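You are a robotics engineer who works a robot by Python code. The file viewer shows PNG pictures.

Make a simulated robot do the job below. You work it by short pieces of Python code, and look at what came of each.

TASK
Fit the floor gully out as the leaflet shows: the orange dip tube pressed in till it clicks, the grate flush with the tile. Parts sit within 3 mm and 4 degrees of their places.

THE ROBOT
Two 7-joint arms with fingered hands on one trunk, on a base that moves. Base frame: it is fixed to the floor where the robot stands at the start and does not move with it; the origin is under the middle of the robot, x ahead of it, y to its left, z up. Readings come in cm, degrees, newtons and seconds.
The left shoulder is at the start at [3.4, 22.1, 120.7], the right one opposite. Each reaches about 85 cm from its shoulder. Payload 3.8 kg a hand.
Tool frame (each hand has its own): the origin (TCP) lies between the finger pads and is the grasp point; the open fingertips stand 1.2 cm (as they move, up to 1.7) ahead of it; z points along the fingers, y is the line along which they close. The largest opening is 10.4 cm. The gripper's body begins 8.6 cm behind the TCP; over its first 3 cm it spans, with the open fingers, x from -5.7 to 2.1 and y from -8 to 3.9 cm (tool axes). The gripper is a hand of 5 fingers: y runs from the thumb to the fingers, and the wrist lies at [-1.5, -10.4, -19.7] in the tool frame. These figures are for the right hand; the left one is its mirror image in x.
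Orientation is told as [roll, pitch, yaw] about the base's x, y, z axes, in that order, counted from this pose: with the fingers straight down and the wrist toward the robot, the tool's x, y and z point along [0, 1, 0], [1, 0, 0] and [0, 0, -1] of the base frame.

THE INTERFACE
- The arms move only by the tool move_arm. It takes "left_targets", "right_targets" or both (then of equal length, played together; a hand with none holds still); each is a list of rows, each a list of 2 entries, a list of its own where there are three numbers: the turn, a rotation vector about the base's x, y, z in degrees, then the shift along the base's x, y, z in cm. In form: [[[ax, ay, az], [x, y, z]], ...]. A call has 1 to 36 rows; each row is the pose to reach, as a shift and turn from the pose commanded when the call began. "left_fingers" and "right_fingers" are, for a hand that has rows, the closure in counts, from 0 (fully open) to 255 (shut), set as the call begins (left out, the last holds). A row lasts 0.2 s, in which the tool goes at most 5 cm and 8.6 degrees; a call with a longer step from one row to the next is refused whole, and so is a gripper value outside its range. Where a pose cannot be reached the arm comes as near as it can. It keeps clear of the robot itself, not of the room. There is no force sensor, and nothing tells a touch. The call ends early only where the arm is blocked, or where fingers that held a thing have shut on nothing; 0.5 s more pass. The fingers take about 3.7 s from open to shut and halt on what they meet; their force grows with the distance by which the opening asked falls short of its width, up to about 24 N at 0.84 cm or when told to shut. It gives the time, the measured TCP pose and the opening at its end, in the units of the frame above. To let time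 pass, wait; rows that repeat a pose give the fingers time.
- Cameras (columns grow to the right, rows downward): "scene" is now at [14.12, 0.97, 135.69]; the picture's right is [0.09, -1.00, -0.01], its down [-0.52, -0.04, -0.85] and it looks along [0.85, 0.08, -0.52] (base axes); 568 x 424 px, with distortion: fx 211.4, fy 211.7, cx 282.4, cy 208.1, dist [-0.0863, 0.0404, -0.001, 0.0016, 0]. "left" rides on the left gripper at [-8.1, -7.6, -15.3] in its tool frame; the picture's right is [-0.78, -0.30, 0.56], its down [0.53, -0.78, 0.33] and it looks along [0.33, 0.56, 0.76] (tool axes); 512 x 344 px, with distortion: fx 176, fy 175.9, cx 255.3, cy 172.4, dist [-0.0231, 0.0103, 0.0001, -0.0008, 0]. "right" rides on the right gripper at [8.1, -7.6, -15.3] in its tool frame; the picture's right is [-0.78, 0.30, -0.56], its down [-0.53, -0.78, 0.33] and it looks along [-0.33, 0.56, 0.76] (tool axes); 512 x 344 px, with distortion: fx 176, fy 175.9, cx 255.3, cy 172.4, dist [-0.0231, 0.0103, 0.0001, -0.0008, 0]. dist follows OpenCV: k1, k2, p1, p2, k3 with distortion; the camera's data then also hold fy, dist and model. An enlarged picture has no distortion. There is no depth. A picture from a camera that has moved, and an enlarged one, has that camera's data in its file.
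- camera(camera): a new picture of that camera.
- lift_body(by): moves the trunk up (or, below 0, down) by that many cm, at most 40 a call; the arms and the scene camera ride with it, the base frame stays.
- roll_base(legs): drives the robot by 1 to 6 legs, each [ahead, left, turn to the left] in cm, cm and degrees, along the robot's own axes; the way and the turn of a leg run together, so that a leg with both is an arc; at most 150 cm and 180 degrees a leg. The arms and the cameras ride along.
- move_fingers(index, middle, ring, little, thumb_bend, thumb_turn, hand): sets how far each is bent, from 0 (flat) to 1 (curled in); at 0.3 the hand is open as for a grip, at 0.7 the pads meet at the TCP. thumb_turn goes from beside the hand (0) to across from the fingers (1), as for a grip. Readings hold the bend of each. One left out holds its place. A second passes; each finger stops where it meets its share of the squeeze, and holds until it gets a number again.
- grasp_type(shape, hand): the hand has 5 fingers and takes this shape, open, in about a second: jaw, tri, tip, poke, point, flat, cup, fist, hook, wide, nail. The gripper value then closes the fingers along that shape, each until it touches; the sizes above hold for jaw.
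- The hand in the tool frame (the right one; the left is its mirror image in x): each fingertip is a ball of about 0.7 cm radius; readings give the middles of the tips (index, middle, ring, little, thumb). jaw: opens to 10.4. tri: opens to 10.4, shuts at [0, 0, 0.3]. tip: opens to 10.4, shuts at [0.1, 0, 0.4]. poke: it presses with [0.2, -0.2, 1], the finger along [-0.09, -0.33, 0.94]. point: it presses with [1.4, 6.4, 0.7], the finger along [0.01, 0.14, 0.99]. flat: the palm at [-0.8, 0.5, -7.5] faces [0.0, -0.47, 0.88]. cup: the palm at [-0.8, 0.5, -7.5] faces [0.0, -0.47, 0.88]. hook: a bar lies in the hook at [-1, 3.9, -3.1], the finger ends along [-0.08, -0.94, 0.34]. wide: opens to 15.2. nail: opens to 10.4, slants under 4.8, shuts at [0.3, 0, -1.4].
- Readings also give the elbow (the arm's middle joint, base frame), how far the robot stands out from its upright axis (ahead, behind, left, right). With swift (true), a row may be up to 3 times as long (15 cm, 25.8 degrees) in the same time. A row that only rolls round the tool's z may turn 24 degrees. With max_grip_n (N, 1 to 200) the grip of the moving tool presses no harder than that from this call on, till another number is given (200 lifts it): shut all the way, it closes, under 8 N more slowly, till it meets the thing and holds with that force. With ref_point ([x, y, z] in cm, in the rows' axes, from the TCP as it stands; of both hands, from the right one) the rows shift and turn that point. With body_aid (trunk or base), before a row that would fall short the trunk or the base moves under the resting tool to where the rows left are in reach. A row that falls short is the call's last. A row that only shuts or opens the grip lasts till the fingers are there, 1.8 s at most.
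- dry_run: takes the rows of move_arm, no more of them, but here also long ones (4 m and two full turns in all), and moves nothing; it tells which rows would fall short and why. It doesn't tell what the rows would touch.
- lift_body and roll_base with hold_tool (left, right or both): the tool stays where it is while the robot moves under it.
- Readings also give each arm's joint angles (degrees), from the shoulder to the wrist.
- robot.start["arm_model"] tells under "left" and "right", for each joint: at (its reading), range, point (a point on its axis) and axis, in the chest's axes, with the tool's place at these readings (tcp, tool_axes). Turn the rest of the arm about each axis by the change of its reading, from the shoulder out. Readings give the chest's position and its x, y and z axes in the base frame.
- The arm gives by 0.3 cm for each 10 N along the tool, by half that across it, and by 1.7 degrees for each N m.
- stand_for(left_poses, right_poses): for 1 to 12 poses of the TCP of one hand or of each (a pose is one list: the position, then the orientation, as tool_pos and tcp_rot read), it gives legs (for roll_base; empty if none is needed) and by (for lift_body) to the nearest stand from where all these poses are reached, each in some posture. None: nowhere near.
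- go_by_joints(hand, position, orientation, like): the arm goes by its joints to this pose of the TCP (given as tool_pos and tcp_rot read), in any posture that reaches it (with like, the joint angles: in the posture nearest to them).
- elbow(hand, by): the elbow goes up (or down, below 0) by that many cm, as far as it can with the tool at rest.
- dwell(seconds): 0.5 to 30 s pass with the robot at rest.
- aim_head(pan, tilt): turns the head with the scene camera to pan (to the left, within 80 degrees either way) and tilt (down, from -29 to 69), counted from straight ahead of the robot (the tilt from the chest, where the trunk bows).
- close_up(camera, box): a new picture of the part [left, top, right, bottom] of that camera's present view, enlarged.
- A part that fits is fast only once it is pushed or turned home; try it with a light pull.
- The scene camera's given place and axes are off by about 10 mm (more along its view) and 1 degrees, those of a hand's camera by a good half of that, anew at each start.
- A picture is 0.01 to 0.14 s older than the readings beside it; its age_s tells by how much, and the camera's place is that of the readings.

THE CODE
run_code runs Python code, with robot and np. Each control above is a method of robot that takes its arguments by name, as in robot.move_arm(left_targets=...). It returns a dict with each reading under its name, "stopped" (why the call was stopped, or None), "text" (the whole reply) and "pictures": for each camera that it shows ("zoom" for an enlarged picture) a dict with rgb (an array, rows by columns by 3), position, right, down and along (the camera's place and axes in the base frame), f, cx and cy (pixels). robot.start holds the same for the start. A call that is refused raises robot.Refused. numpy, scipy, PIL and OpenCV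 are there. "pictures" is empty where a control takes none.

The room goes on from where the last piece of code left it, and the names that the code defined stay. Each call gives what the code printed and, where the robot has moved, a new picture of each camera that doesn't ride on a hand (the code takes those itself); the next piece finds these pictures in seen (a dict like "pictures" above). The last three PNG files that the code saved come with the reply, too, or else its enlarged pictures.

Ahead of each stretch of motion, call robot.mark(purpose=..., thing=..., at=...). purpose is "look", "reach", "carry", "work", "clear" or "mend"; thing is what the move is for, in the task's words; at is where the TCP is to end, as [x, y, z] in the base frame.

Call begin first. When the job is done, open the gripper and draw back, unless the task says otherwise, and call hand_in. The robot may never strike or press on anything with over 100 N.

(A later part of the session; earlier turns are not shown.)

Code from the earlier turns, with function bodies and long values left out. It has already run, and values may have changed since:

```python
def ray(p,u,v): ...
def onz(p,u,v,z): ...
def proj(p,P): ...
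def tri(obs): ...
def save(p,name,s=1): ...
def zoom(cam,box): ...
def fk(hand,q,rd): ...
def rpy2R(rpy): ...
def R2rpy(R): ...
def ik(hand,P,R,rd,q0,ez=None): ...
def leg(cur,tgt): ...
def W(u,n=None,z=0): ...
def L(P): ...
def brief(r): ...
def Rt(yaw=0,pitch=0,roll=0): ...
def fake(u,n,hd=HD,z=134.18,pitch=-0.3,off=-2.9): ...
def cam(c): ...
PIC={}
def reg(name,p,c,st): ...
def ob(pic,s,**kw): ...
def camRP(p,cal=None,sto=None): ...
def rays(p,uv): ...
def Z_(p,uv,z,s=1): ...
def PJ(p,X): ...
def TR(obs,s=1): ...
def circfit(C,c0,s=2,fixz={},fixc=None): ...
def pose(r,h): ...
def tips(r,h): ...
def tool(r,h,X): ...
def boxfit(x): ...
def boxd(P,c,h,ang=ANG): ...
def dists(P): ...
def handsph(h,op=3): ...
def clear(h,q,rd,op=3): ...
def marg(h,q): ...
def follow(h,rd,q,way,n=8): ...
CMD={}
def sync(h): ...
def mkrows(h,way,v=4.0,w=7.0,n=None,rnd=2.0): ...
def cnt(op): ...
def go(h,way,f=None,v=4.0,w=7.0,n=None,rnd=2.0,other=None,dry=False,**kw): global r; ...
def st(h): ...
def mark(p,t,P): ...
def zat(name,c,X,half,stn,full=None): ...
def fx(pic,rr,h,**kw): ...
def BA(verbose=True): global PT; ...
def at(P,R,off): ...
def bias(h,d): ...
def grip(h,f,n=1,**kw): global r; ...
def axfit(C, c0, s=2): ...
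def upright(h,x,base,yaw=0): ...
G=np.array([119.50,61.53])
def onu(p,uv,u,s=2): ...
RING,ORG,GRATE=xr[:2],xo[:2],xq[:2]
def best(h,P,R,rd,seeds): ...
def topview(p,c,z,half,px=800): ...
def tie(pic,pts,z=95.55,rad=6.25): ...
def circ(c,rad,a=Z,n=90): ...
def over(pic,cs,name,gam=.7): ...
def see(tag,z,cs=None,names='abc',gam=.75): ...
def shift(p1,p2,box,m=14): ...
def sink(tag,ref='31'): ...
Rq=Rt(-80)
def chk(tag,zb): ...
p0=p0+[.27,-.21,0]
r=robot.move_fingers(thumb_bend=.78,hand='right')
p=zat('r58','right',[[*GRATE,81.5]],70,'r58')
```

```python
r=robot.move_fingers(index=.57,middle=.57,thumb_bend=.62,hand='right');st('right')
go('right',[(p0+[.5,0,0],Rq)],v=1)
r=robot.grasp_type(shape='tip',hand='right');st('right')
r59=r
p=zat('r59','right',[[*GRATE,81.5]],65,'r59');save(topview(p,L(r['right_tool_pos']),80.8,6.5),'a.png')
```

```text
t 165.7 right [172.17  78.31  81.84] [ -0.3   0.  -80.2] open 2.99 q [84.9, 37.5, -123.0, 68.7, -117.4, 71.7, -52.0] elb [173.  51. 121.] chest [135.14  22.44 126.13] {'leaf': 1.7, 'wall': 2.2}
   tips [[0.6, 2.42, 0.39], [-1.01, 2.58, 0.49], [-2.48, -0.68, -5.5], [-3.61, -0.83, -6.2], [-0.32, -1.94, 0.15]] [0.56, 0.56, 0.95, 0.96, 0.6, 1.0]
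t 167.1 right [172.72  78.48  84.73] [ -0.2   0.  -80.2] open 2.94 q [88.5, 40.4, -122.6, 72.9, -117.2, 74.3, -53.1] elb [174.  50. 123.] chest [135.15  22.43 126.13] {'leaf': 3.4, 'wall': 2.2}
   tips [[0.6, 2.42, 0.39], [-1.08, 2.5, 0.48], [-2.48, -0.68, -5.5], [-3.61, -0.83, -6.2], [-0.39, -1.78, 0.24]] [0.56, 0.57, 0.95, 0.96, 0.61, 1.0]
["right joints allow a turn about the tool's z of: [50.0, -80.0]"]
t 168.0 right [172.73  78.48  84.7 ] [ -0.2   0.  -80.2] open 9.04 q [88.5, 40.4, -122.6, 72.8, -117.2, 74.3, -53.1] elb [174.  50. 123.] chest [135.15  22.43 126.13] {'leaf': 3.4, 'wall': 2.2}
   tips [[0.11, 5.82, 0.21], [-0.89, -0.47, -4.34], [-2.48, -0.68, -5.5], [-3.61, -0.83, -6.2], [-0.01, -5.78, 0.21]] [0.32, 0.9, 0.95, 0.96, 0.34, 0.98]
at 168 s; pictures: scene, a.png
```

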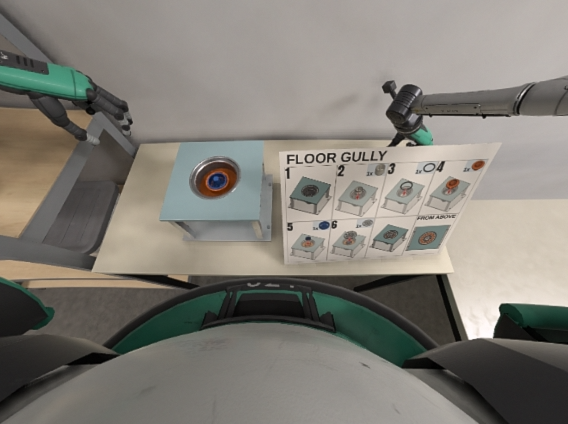

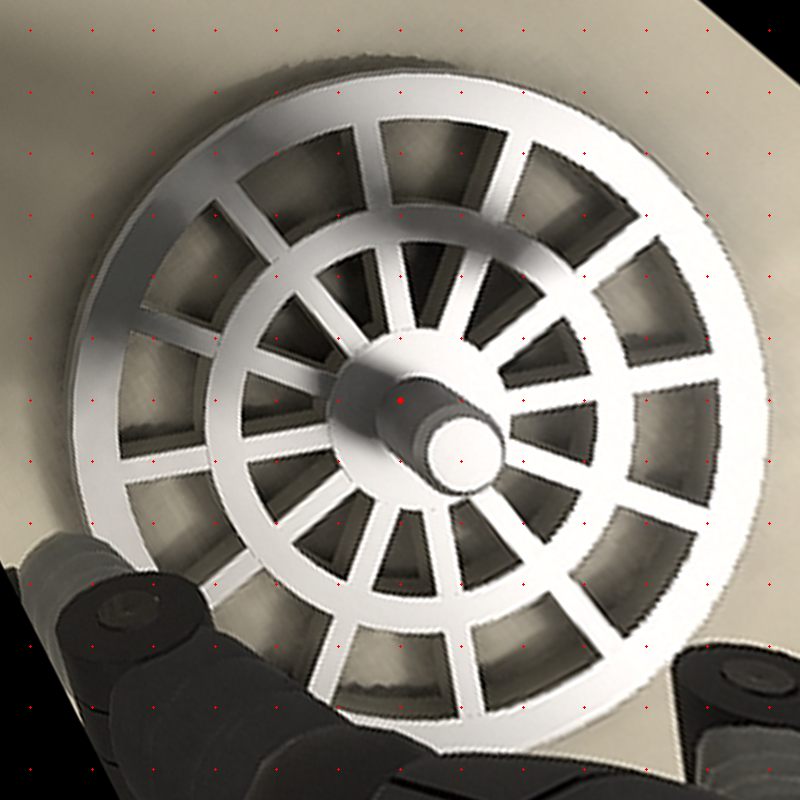

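```python
p0=p0+[.5+.3,-.31,0]
go('right',[(p0-[0,0,1],Rq),(p0-[0,0,2.8],Rq)],f=cnt(2.0),n=13,rnd=0)
r60=r
p=zat('r60','right',[[*GRATE,81.5]],70,'r60');save(topview(p,L(r['right_tool_pos']),80.8,6.5),'b.png')
p=zat('r60z','right',[L(r['right_tool_pos'])-[0,0,.3]],30,'r60');over('r60z',[tips(r,'right')],'a.png',.55)
```

```text
t 173.0 right [172.95  78.01  81.94] [ -0.2   0.  -80.2] open 2.02 q [85.0, 38.9, -123.0, 69.7, -118.0, 71.5, -52.2] elb [174.  50. 121.] chest [135.15  22.43 126.13] {'leaf': 1.4, 'wall': 2.6}
   tips [[-0.05, 1.64, 0.31], [-0.99, -0.42, -4.71], [-2.48, -0.68, -5.5], [-3.61, -0.83, -6.2], [0.0, -1.79, 0.32]] [0.62, 0.93, 0.95, 0.96, 0.62, 1.0]
["right joints allow a turn about the tool's z of: [40.0, -80.0]"]
at 173 s; pictures: scene, b.png, a.png
```

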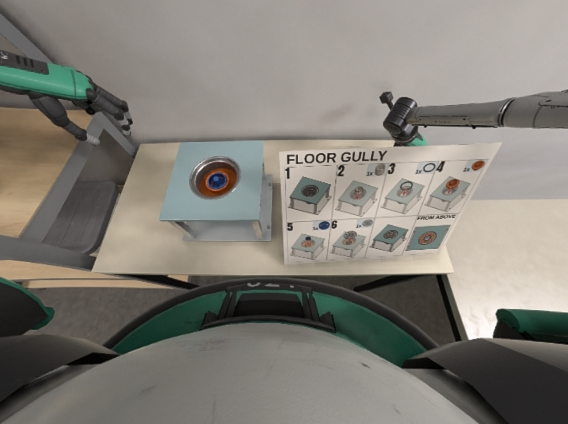

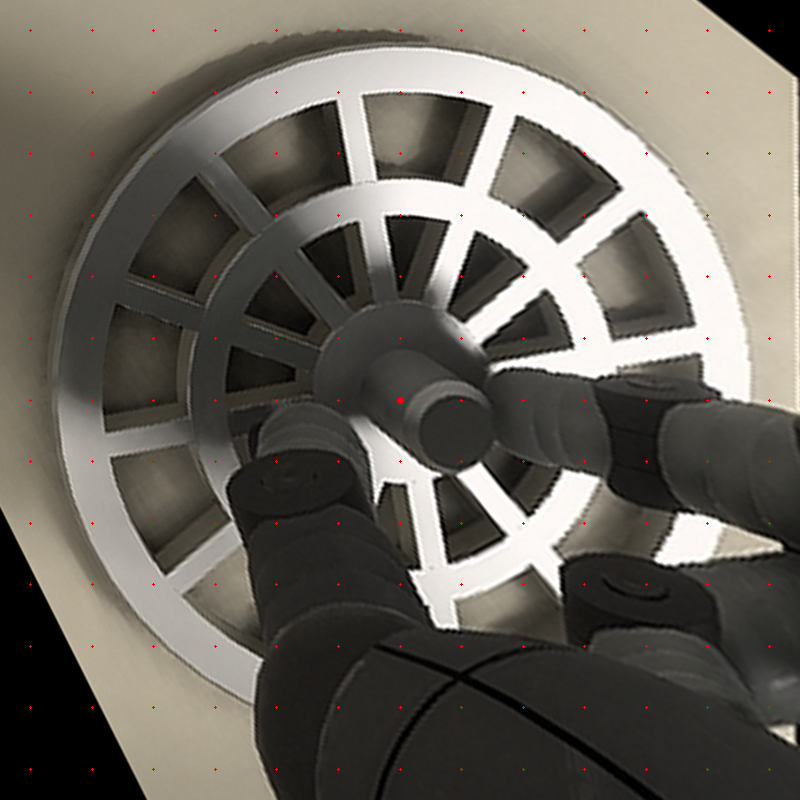

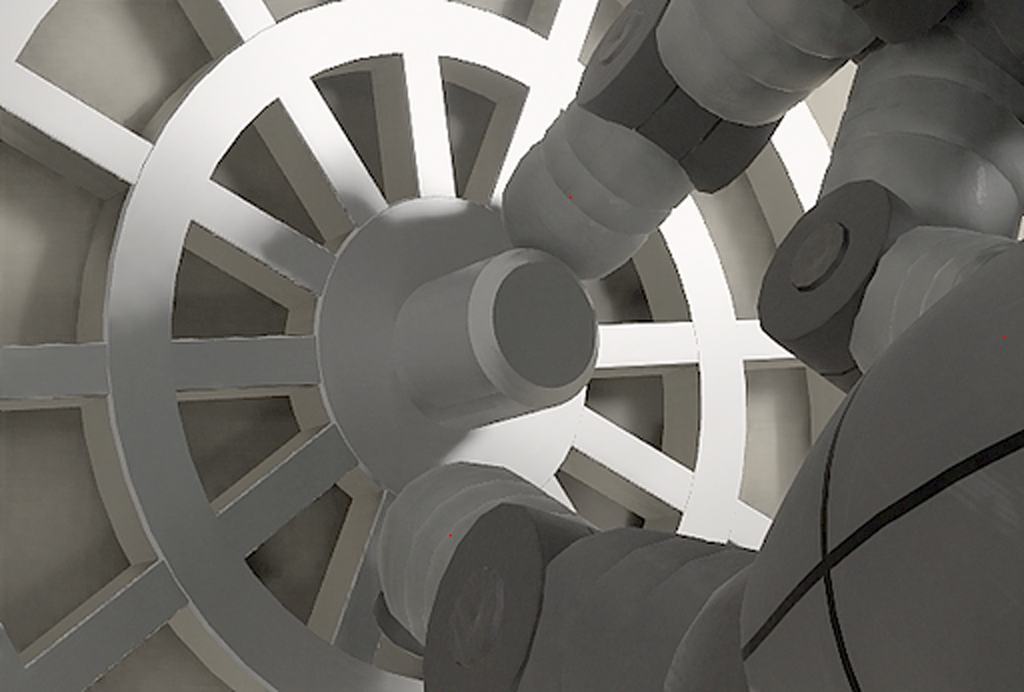

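```python
p0=p0+[.04,.15,0]
go('right',[(p0-[0,0,2.85],Rq)],n=1)
grip('right',255,max_grip_n=20)
zat('r61','right',[[*GRATE,81.5]],70,'r61');over('r61',[],'a.png',.6)
mark('carry','grate',[*G,96.8])
go('right',[(p0-[0,0,.8],Rq)],v=.45)
zat('r62','right',[[*GRATE,83.55]],70,'r62');over('r62',[],'b.png',.6)
def slip(a,b):
    f=shift(a,b,[830,40,1000,260]);print([shift(a,b,bx)-f for bx in ([270,200,420,500],[400,470,560,620],[380,90,520,200])])
slip('r61','r62')
```

```text
t 173.7 right [173.1   78.08  81.92] [ -0.3   0.  -80.2] open 2.02 q [84.9, 38.6, -122.8, 69.1, -117.8, 71.4, -52.5] elb [173.  51. 121.] chest [135.15  22.44 126.13] {'leaf': 1.5, 'wall': 2.4}
   tips [[-0.05, 1.64, 0.31], [-0.99, -0.42, -4.71], [-2.48, -0.68, -5.5], [-3.61, -0.83, -6.2], [0.0, -1.79, 0.32]] [0.62, 0.93, 0.95, 0.96, 0.62, 1.0]
["right joints allow a turn about the tool's z of: [40.0, -80.0]"]
t 175.1 right [173.03  78.14  81.79] [ -0.2  -0.1 -80.2] open 0.94 q [84.8, 38.5, -122.9, 68.9, -117.8, 71.4, -52.4] elb [174.  50. 121.] chest [135.15  22.44 126.13] {'leaf': 1.5, 'wall': 2.4}
   tips [[0.17, 1.0, 0.42], [-0.9, -0.43, -5.14], [-2.44, -0.68, -5.96], [-3.56, -0.75, -6.61], [0.0, -1.14, 0.21]] [0.67, 0.96, 0.98, 1.0, 0.65, 1.0]
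["right joints allow a turn about the tool's z of: [40.0, -80.0]"]
t 176.7 right [172.99  78.15  83.81] [ -0.3   0.  -80.2] open 0.89 q [87.4, 40.5, -122.5, 72.3, -117.7, 73.5, -52.9] elb [174.  50. 122.] chest [135.17  22.48 126.13] {'leaf': 2.7, 'wall': 2.4}
   tips [[0.17, 1.0, 0.42], [-0.86, -0.26, -5.85], [-2.46, -0.41, -6.61], [-3.71, -0.53, -7.08], [0.0, -1.14, 0.21]] [0.67, 1.0, 1.0, 1.0, 0.65, 1.0]
["right joints allow a turn about the tool's z of: [50.0, -80.0]"]
[array([-7.5, -3. ]), array([-2. , -4.5]), array([-10.,  -3.])]
at 177 s; pictures: scene, a.png, b.png
```

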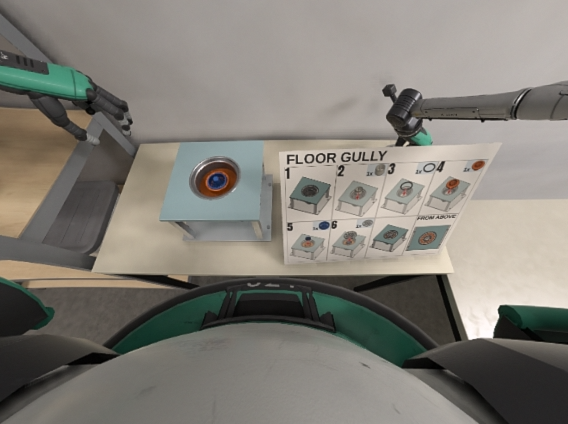

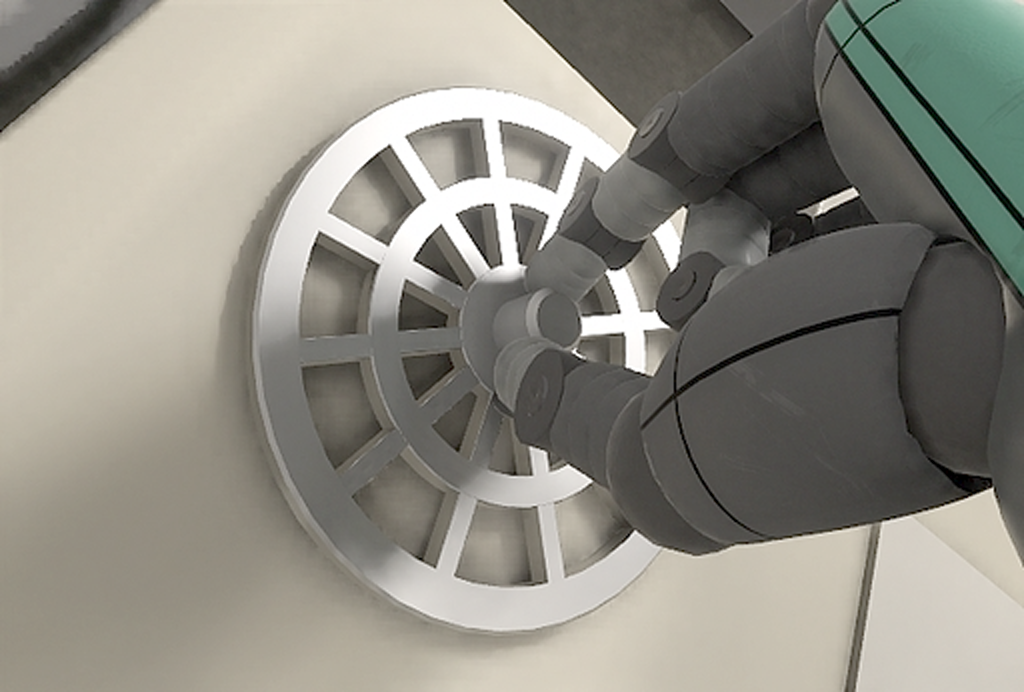

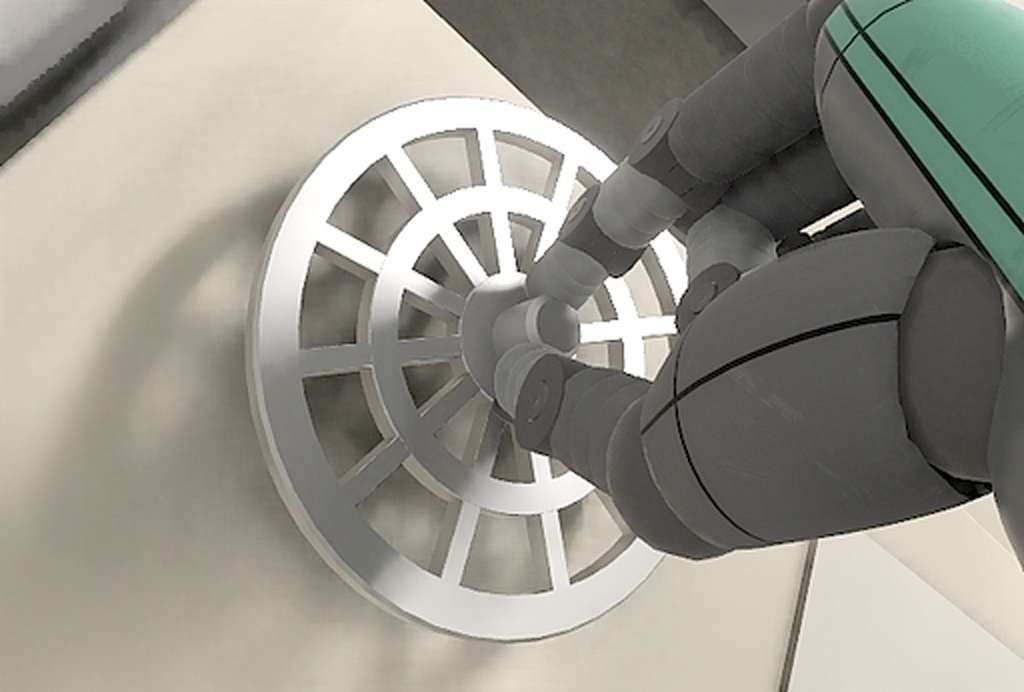

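```python
BX=[150,130,350,290]
reg('r62f',zoom('right',BX),'right','r62')
go('right',[(p0+[0,0,2.5],Rq)],v=1)
reg('r63f',zoom('right',BX),'right','r63');over('r63f',[],'a.png',.6)
def slip(a,b): print([shift(a,b,bx) for bx in ([290,220,440,500],[420,470,560,600],[400,130,540,240],[500,290,610,380],[760,250,1000,500])])
slip('r62f','r63f')
save(topview(PIC['r63f'],L(r['right_tool_pos']),r['right_tool_pos'][2]-1.15,6.5),'b.png')
way=[((*GRATE,97),Rt(-75)),((150,77.5,101),Rt(-50)),((128,74,101),Rt(-15)),((*G,100),Rt(0)),((*G,98.6),Rt(0))]
follow('right',r,r['right_joint angles'],way,4);
```

```text
t 178.1 right [173.08  78.19  87.2 ] [ -0.2   0.  -80.1] open 0.88 q [91.4, 43.1, -121.8, 76.6, -117.2, 76.9, -54.2] elb [176.  50. 124.] chest [135.19  22.48 126.13] {'leaf': 4.7, 'wall': 2.3}
   tips [[0.17, 1.0, 0.42], [-0.86, -0.26, -5.85], [-2.46, -0.41, -6.61], [-3.71, -0.53, -7.08], [0.0, -1.14, 0.21]] [0.67, 1.0, 1.0, 1.0, 0.65, 1.0]
["right joints allow a turn about the tool's z of: [60.0, -80.0]"]
[array([ 0.5, -1. ]), array([ 0., -1.]), array([ 0. , -0.5]), array([ 0. , -0.5]), array([0., 0.])]
   [172.09  78.55  97.  ] err 0.0 [ 103.   49. -120.   87. -116.   84.  -61.] elb [178.  48. 128.] {'wall': 2.5}
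   [150.   77.5 101. ] err 0.0 [ 105.   30. -114.   97. -114.   88.  -61.] elb [170.  53. 131.] {'wall': 4.3}
   [128.  74. 101.] err 0.0 [ 102.    6. -109.   90. -117.   80.  -75.] elb [157.  56. 130.] {}
   [119.5   61.53 100.  ] err 0.0 [ 102.   -4. -107.  101. -119.   82.  -68.] elb [152.  55. 130.] {'tile': 5.4}
   [119.5   61.53  98.6 ] err 0.0 [ 101.   -5. -108.  100. -121.   81.  -68.] elb [152.  55. 129.] {'tile': 4.0}
at 178 s; pictures: scene, a.png, b.png
```

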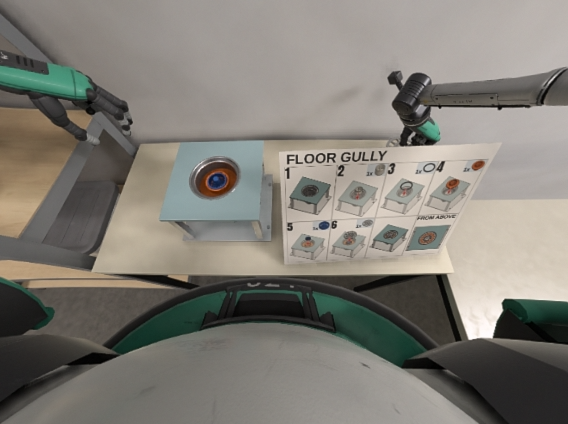

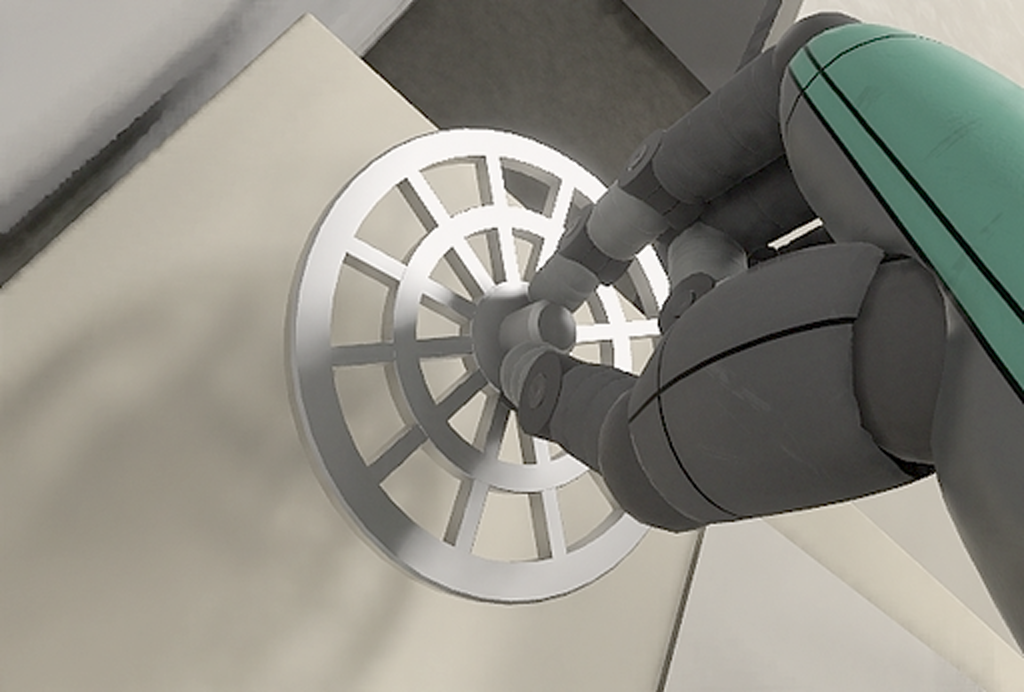

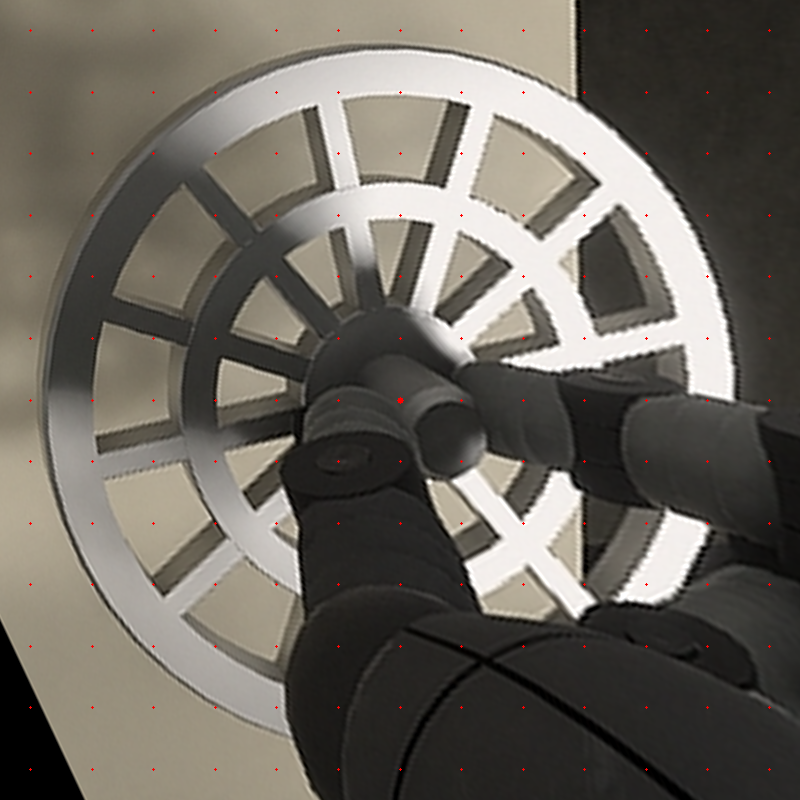

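```python
CMD['right']=(W(173.04,78.17,87.15),CMD['right'][1])
way=[((*GRATE,97),Rt(-75)),((150,77.5,101),Rt(-50)),((128,74,101),Rt(-15)),((*G,100),Rt(-2)),((*G,98.5),Rt(-2))]
go('right',way,v=2.7,w=6)
r64=r
p=zat('r64','right',[[*G,96.5]],85,'r64');save(p,'a.png',2)
save(zat('l64','left',[[*G,96.5]],50,'l64'),'b.png',2)
save(zat('s64','scene',[[*G,96.5]],30,'s64'),'c.png',2)
```

```text
t 184.1 right [119.39  61.5   98.56] [ 0.   0.1 -2.3] open 0.82 q [93.6, -4.2, -103.1, 98.7, -126.2, 88.4, -69.8] elb [152.  55. 126.] chest [135.23  22.41 126.28] {'tile': 4.1}
   tips [[0.17, 1.0, 0.42], [-0.86, -0.26, -5.85], [-2.46, -0.41, -6.61], [-3.71, -0.53, -7.08], [0.09, -1.25, 0.17]] [0.67, 1.0, 1.0, 1.0, 0.65, 1.0]
["right joints allow a turn about the tool's z of: [60.0, -80.0]"]
at 184 s; pictures: scene, a.png, b.png, c.png
```

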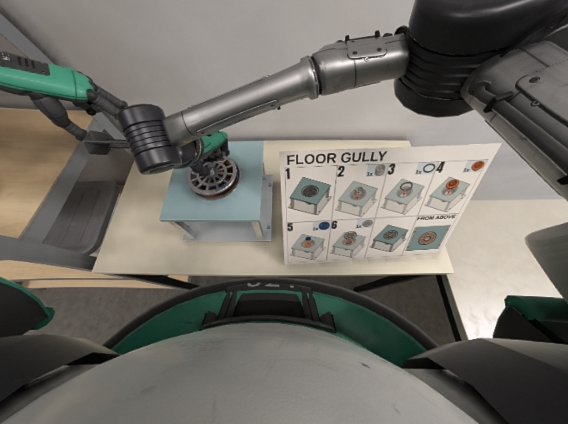

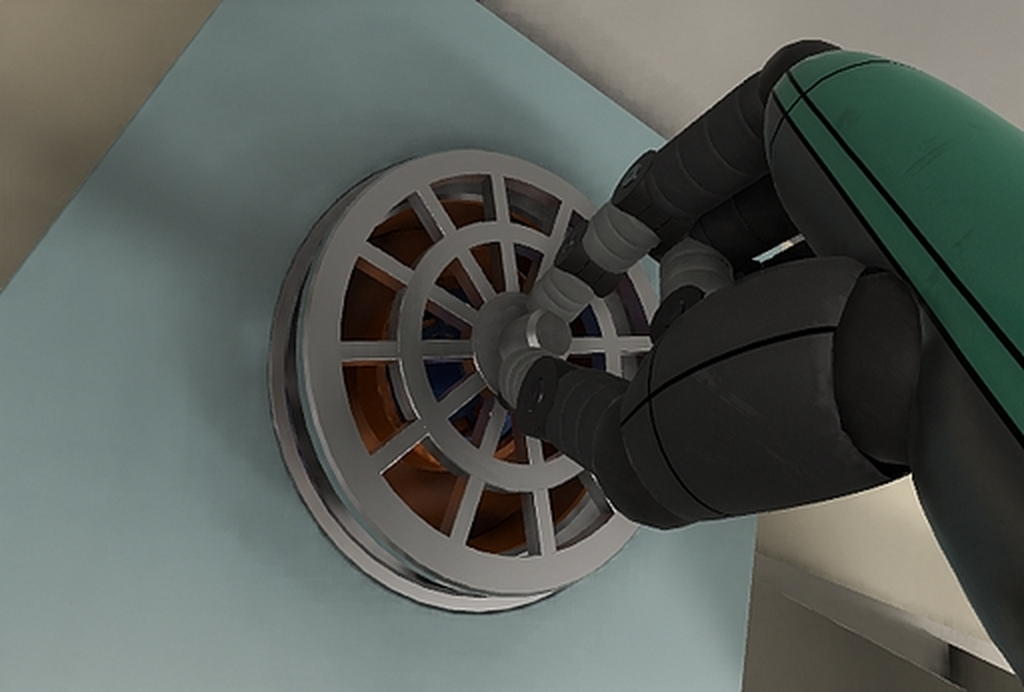

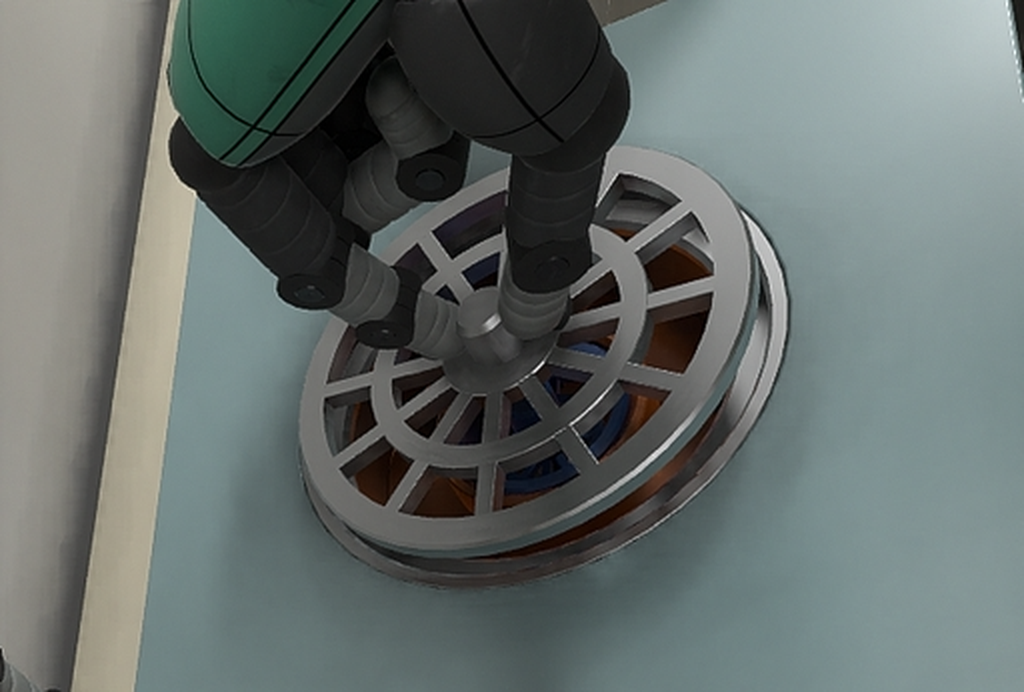

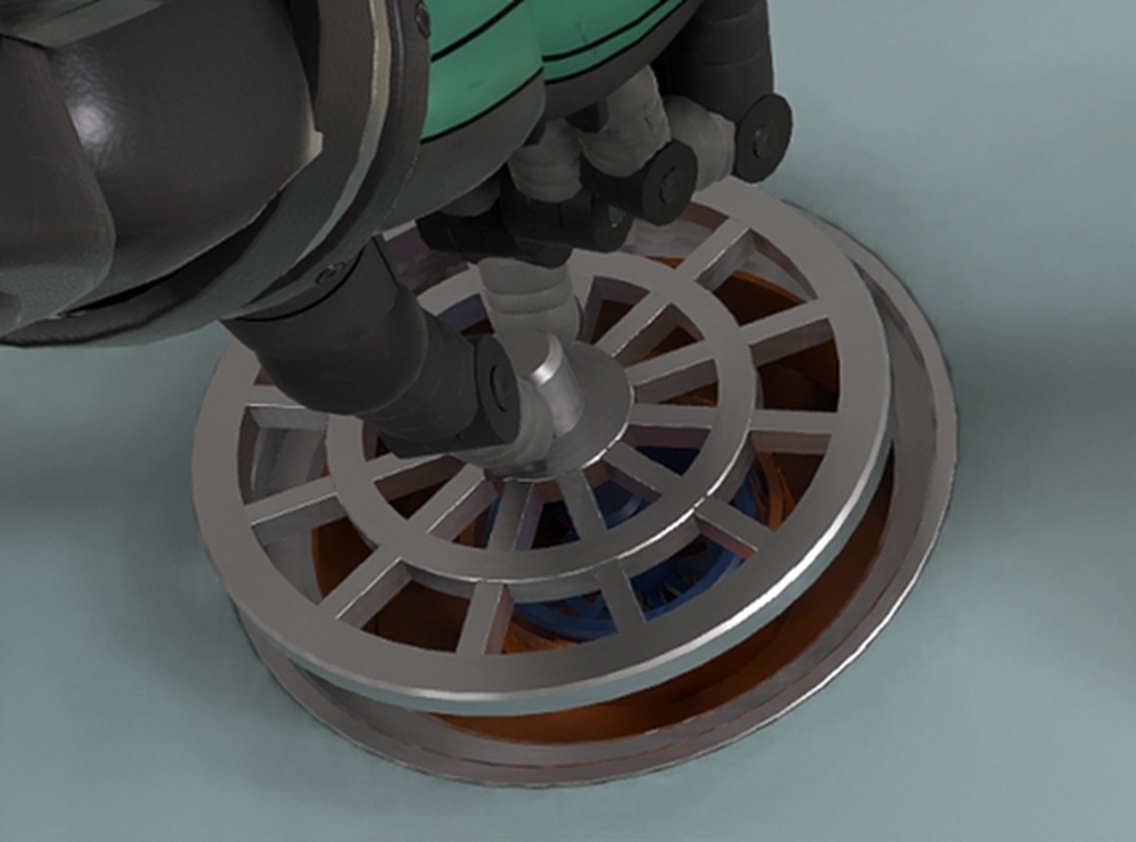

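```python
tie('r64',[(267,368),(478,614),(330,208)]);tie('l64',[(792,300),(465,589),(745,207)]);tie('s64',[(960,425),(540,789),(830,223),(262,662)])
xq=axfit([(-.08,5.66,[('r64',[(472,149)]),('l64',[(632,145),(298,435)]),('s64',[(191,465),(892,385)])]),
 (-.55,5.68,[('l64',[(450,559)]),('s64',[(495,715)])]),
 (0,4.88,[('r64',[(341,330),(525,557),(478,175)]),('l64',[(714,265),(445,517),(322,405),(622,173)]),('s64',[(237,465),(840,385),(505,653)])])],[*G,97.3])
print(tool(r,'right',xq[:3]))
X=Z_(PIC['s64'],[(250,397),(837,424)],xq[2],2);print(np.degrees(np.arctan2(*(X[1]-X[0])[[1,0]])))
X=Z_(PIC['s64'],[(247,517),(826,309)],xq[2],2);print(np.degrees(np.arctan2(*(X[1]-X[0])[[1,0]])))
a=np.r_[xq[3:],1];cs=[circ(xq[:3]-a*.08,5.66,a,50),circ(xq[:3],4.88,a,50),circ([*G,95.55],6.25,n=50)]
over('l64',cs,'a.png');save(topview(PIC['r64'],xq[:3],xq[2],6.5),'b.png')
```

```text
r64 shift [0.02 0.32 0.  ] [-0.  0.  0.]
l64 shift [-0.1  -0.12  0.  ] [-0.  0.  0.]
s64 shift [0.01 0.04 0.  ] [ 0.   -0.02 -0.04 -0.02]
base [119.21  61.5   97.37] tilt deg [-0.11  2.44] rms 0.041 sd [0.01 0.01 0.02] [0.27 0.28]
[ 0.18 -0.01  1.19]
-2.8388922726914942
25.183247725987787
at 184 s; pictures: a.png, b.png
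```

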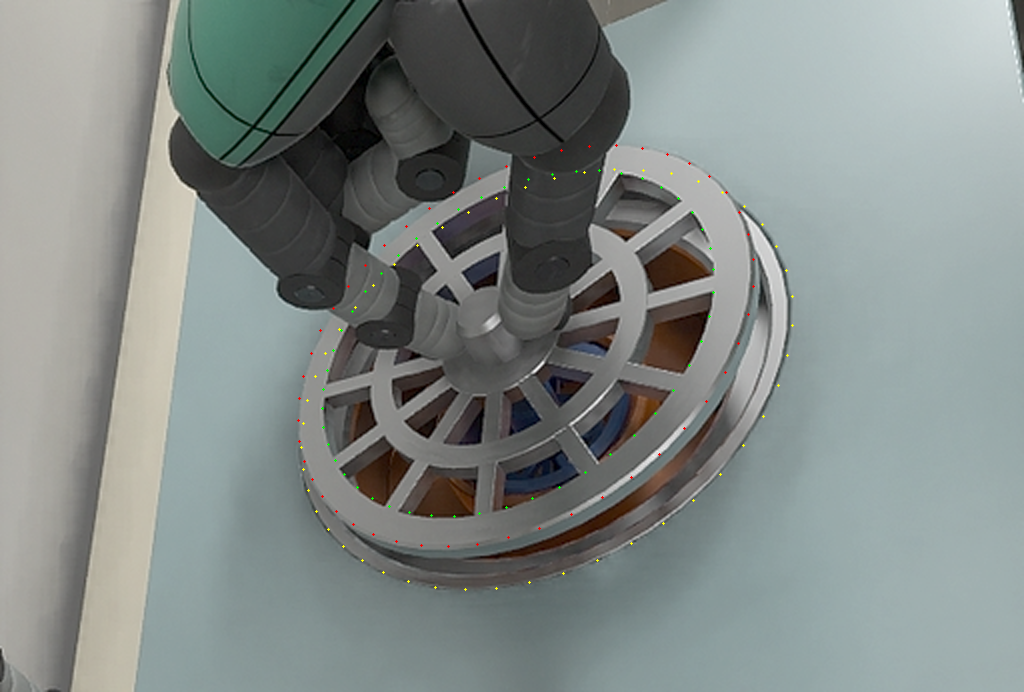

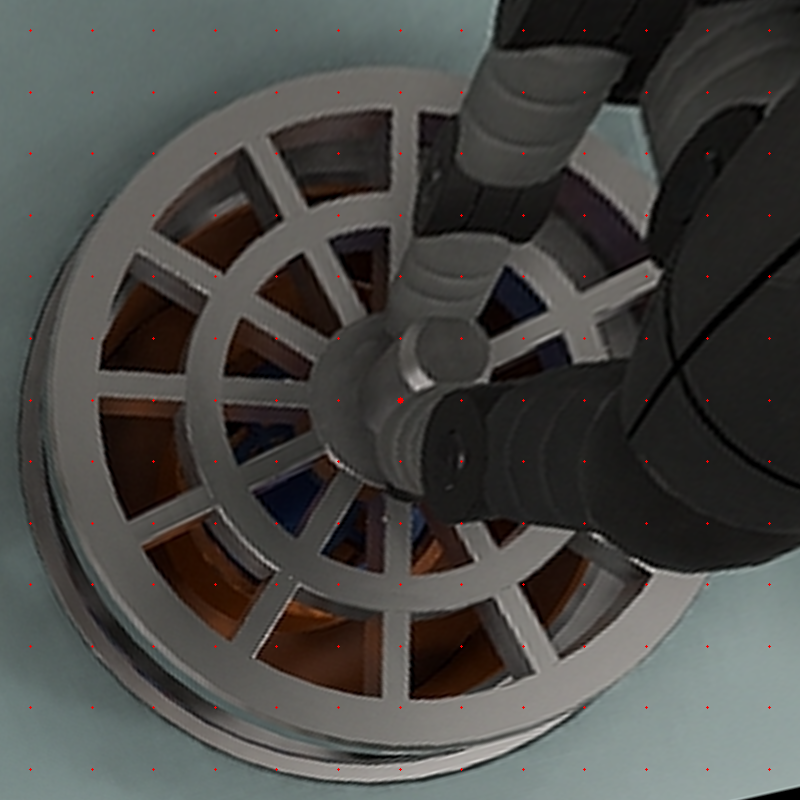

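```python
w1=upright('right',xq,[*G,96.55],3.7);w2=upright('right',xq,[*G,95.55],3.7)
go('right',[w1,w2],v=.3,w=1.8,rnd=0)
def seeg(tag):
    zat('r'+tag,'right',[[*G,95.5]],85,'r'+tag);zat('l'+tag,'left',[[*G,95.5]],42,'l'+tag);zat('s'+tag,'scene',[[*G,95.5]],25,'s'+tag)
    for k,n in zip('rls','abc'): over(k+tag,[],n+'.png',.8)
seeg('65')
```

```text
t 186.0 right [119.63  61.5   97.17] [ 0.4 -2.4  1.6] open 0.81 q [88.8, -1.7, -102.9, 101.2, -134.4, 88.5, -72.6] elb [153.  56. 123.] chest [135.32  22.31 125.97] {'tile': 2.3}
   tips [[0.17, 1.0, 0.42], [-0.86, -0.26, -5.85], [-2.46, -0.41, -6.61], [-3.71, -0.53, -7.08], [0.09, -1.25, 0.17]] [0.67, 1.0, 1.0, 1.0, 0.65, 1.0]
["right joints allow a turn about the tool's z of: [70.0, -80.0]"]
at 186 s; pictures: scene, a.png, b.png, c.png
```

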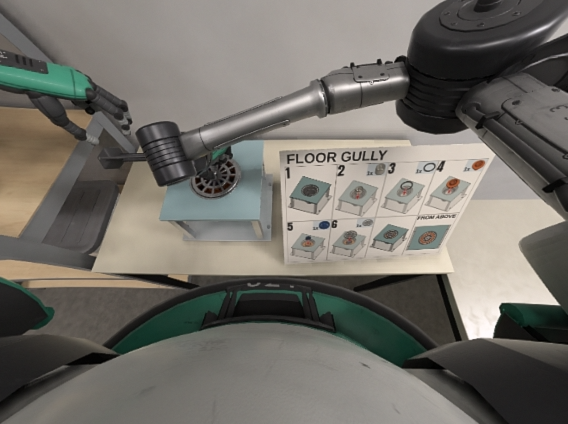

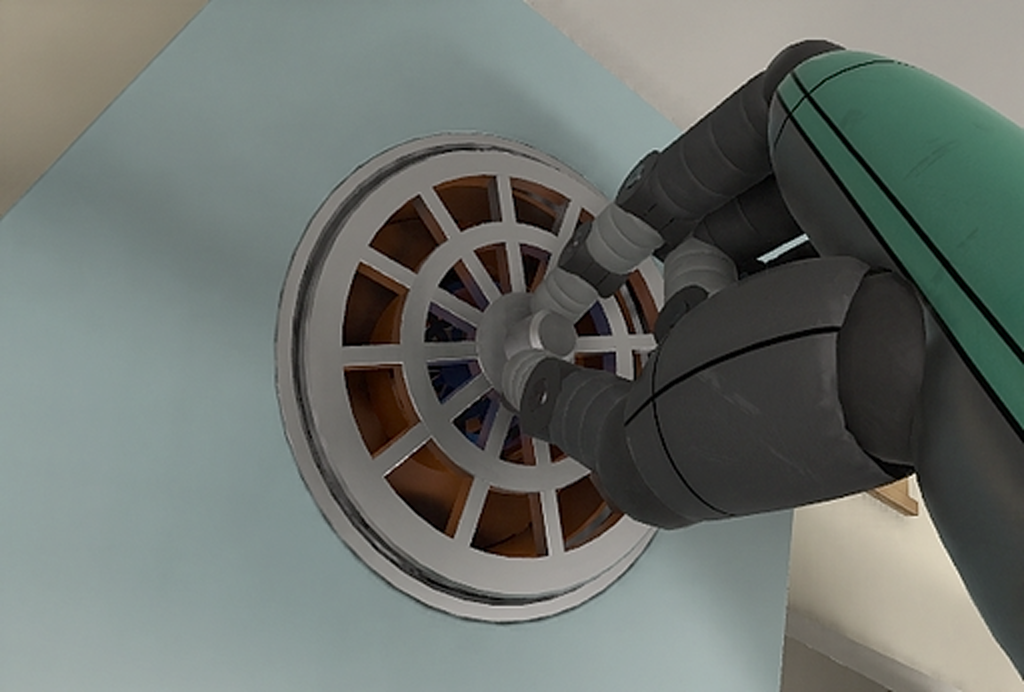

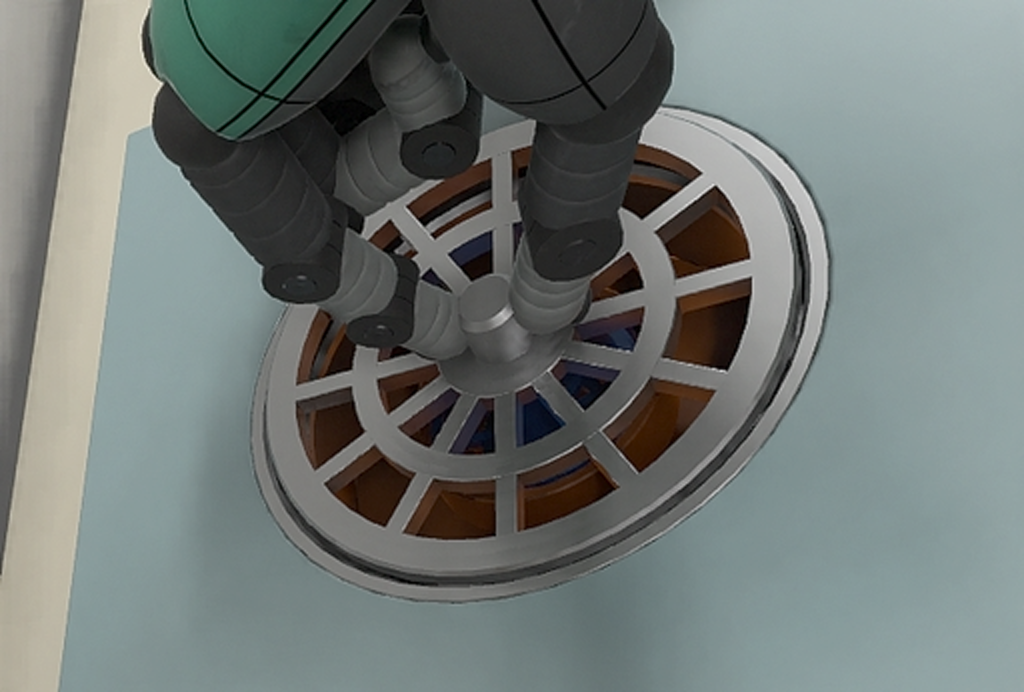

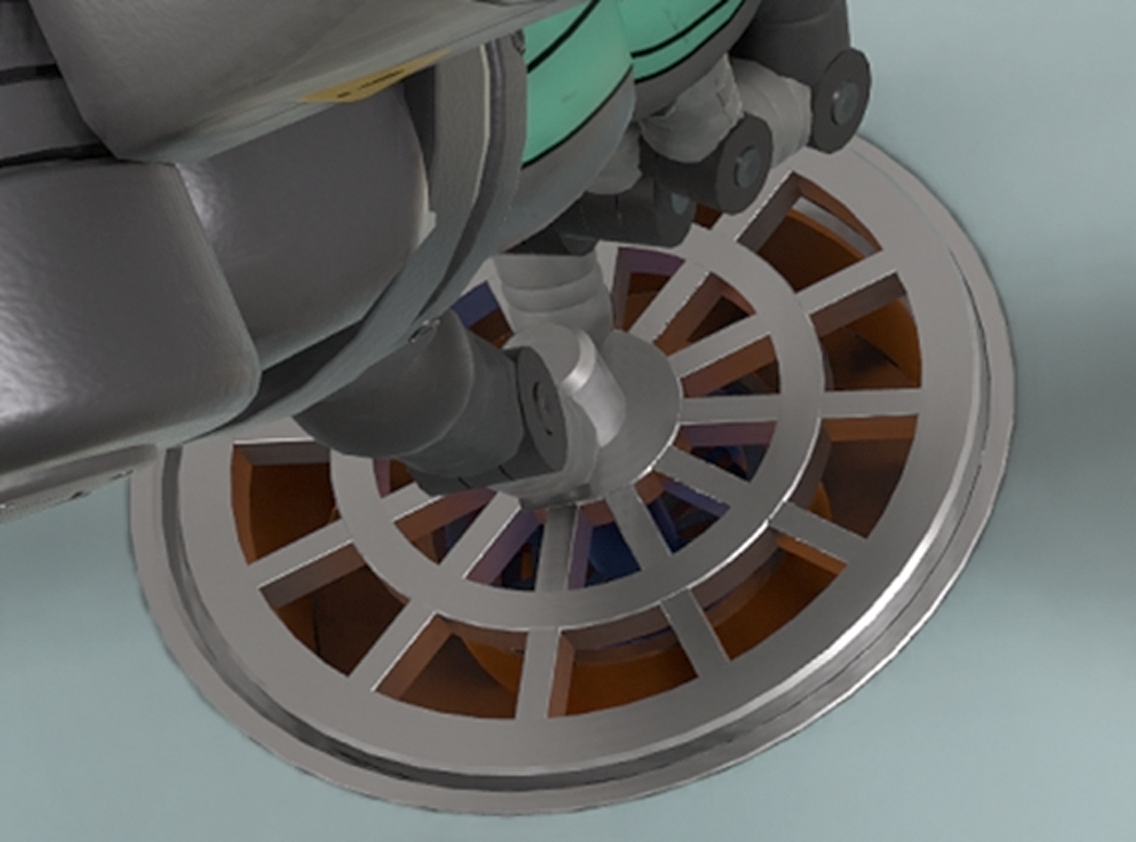

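```python
print(st('right'))
seeg('66')
```

```text
t 186.0 right [119.63  61.5   97.17] [ 0.4 -2.4  1.6] open 0.81 q [88.8, -1.7, -102.9, 101.2, -134.4, 88.5, -72.6] elb [153.  56. 123.] chest [135.32  22.31 125.97] {'tile': 2.3}
   tips [[0.17, 1.0, 0.42], [-0.86, -0.26, -5.85], [-2.46, -0.41, -6.61], [-3.71, -0.53, -7.08], [0.09, -1.25, 0.17]] [0.67, 1.0, 1.0, 1.0, 0.65, 1.0]
None
at 186 s; pictures: a.png, b.png, c.png
```

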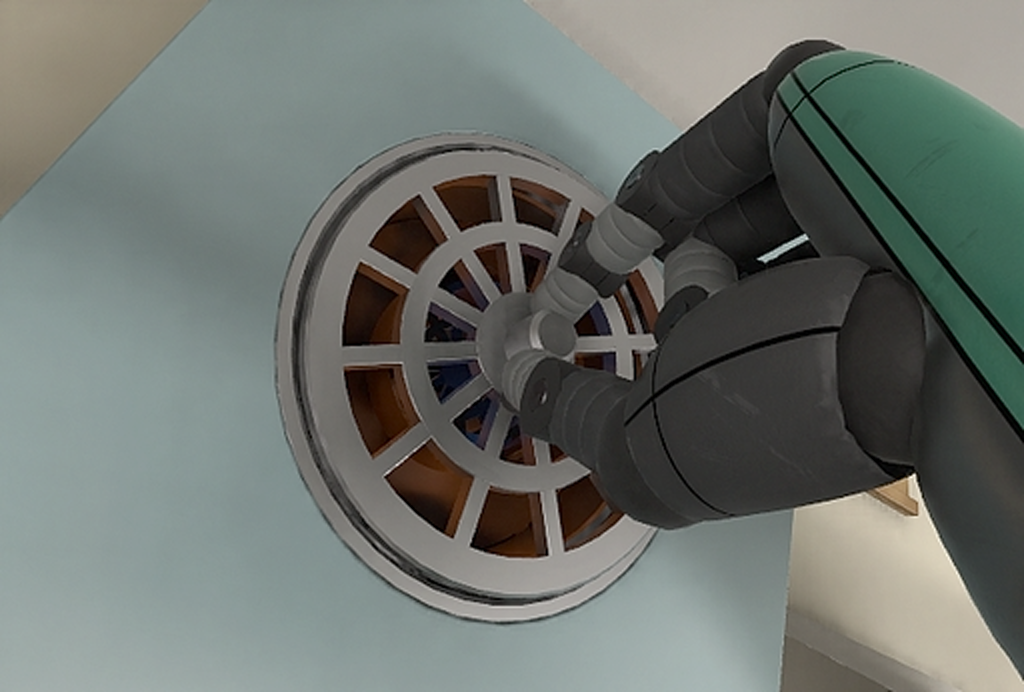

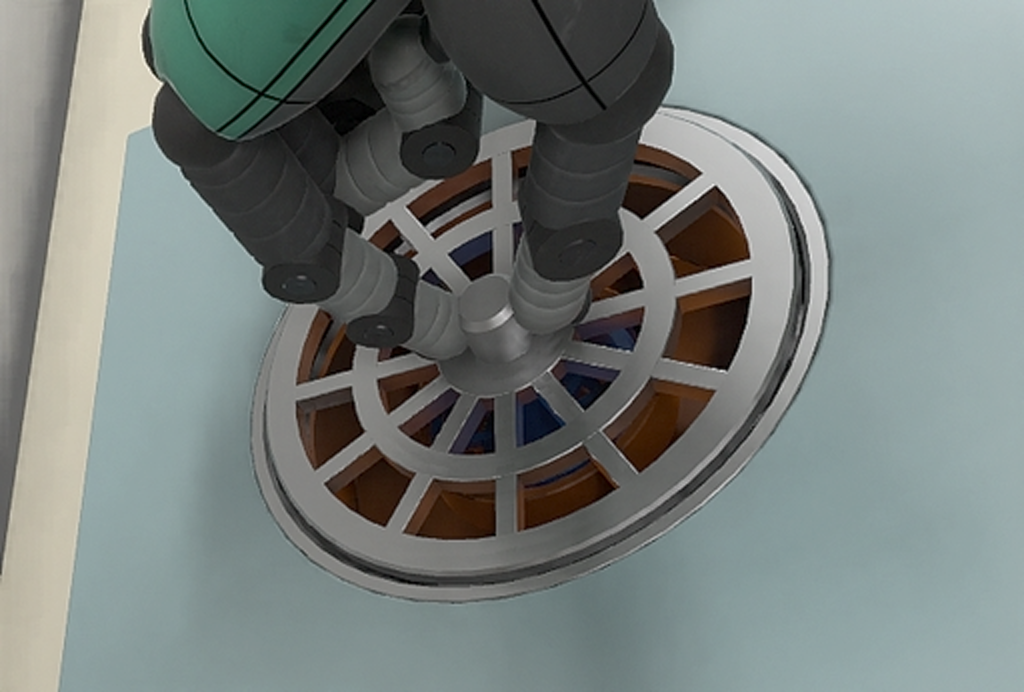

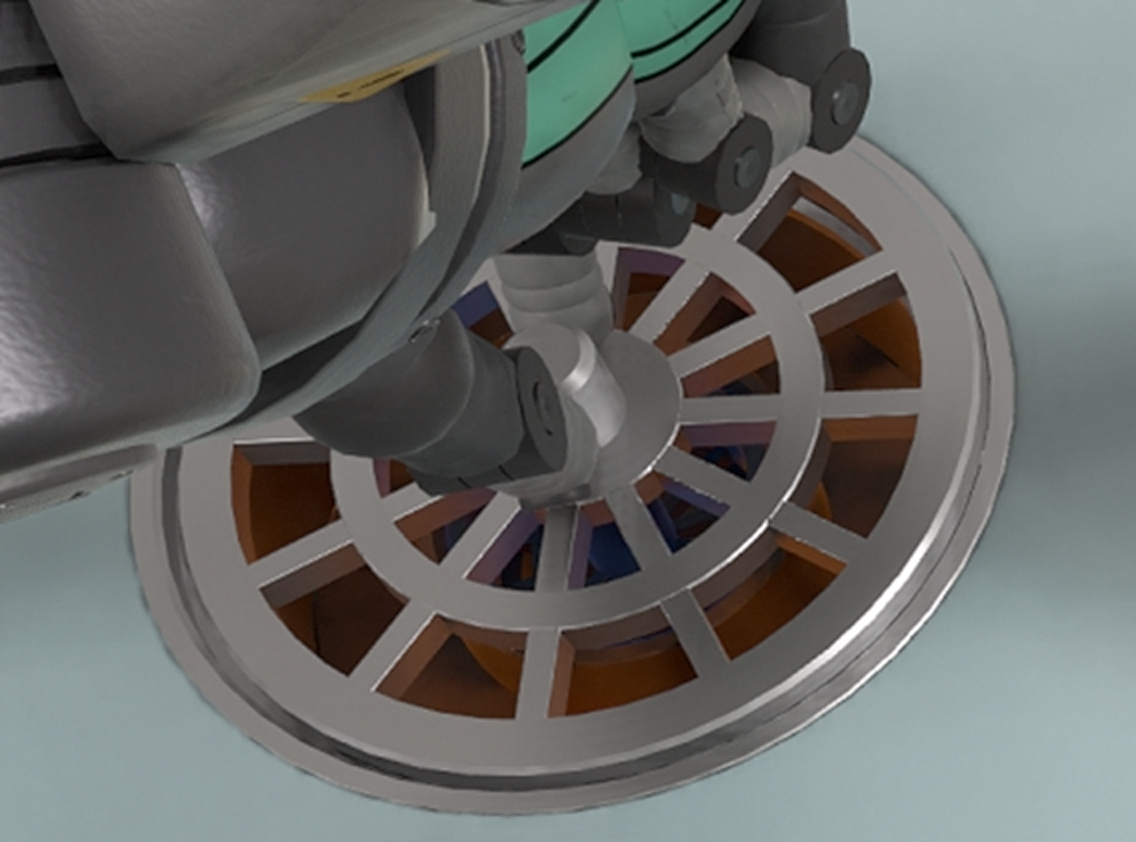

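```python
tie('r66',[(455,131),(274,355),(502,625),(330,196),(345,543),(620,582)])
tie('l66',[(832,270),(450,604),(249,440),(770,145),(690,515),(320,565)])
tie('s66',[(127,500),(1017,400),(512,815),(950,215),(850,690),(230,720)])
O=[('r66',[(343,345),(344,370),(358,262),(372,247),(418,194),(434,186),(495,175),(513,177),(566,198),(373,458),(384,476),(452,540),(472,550),(547,558),(566,553),(620,516)]),
('l66',[(643,145),(700,175),(717,187),(751,260),(752,278),(728,372),(714,391),(640,472),(615,490),(520,531),(496,536),(404,534),(386,527),(327,485),(314,468),(297,402),(298,385),(320,313)]),
('s66',[(231,445),(245,565),(260,590),(347,675),(377,693),(515,718),(548,716),(698,678),(730,661),(846,565),(866,538),(917,418),(920,388),(897,270),(880,248),(796,173)])]
x=axfit([(0,4.88,O)],[*G,95.9]);print(G)
a=np.r_[x[3:5],1]
for k,n in zip('rls','abc'): over(k+'66',[circ(x[:3],4.88,a),circ(x[:3]-a*.08,5.66,a),circ([*G,95.55],6.25),circ([*G,95.55],5.8)],n+'.png',.8)
print(L(CMD['right'][0]))
```

```text
r66 shift [-0.09  0.03  0.  ] [ 0.07  0.03  0.01 -0.02 -0.02  0.06]
l66 shift [-0.15 -0.19  0.  ] [-0.    0.03  0.01 -0.02 -0.01 -0.05]
s66 shift [ 0.05 -0.03  0.  ] [-0.05  0.02  0.02 -0.09 -0.04 -0.04]
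base [119.6   61.53  95.79] tilt deg [-1.83 -0.89] rms 0.029 sd [0.01 0.01 0.01] [0.19 0.17]
[119.5   61.53]
[119.8   61.53  96.68]
at 186 s; pictures: a.png, b.png, c.png
```

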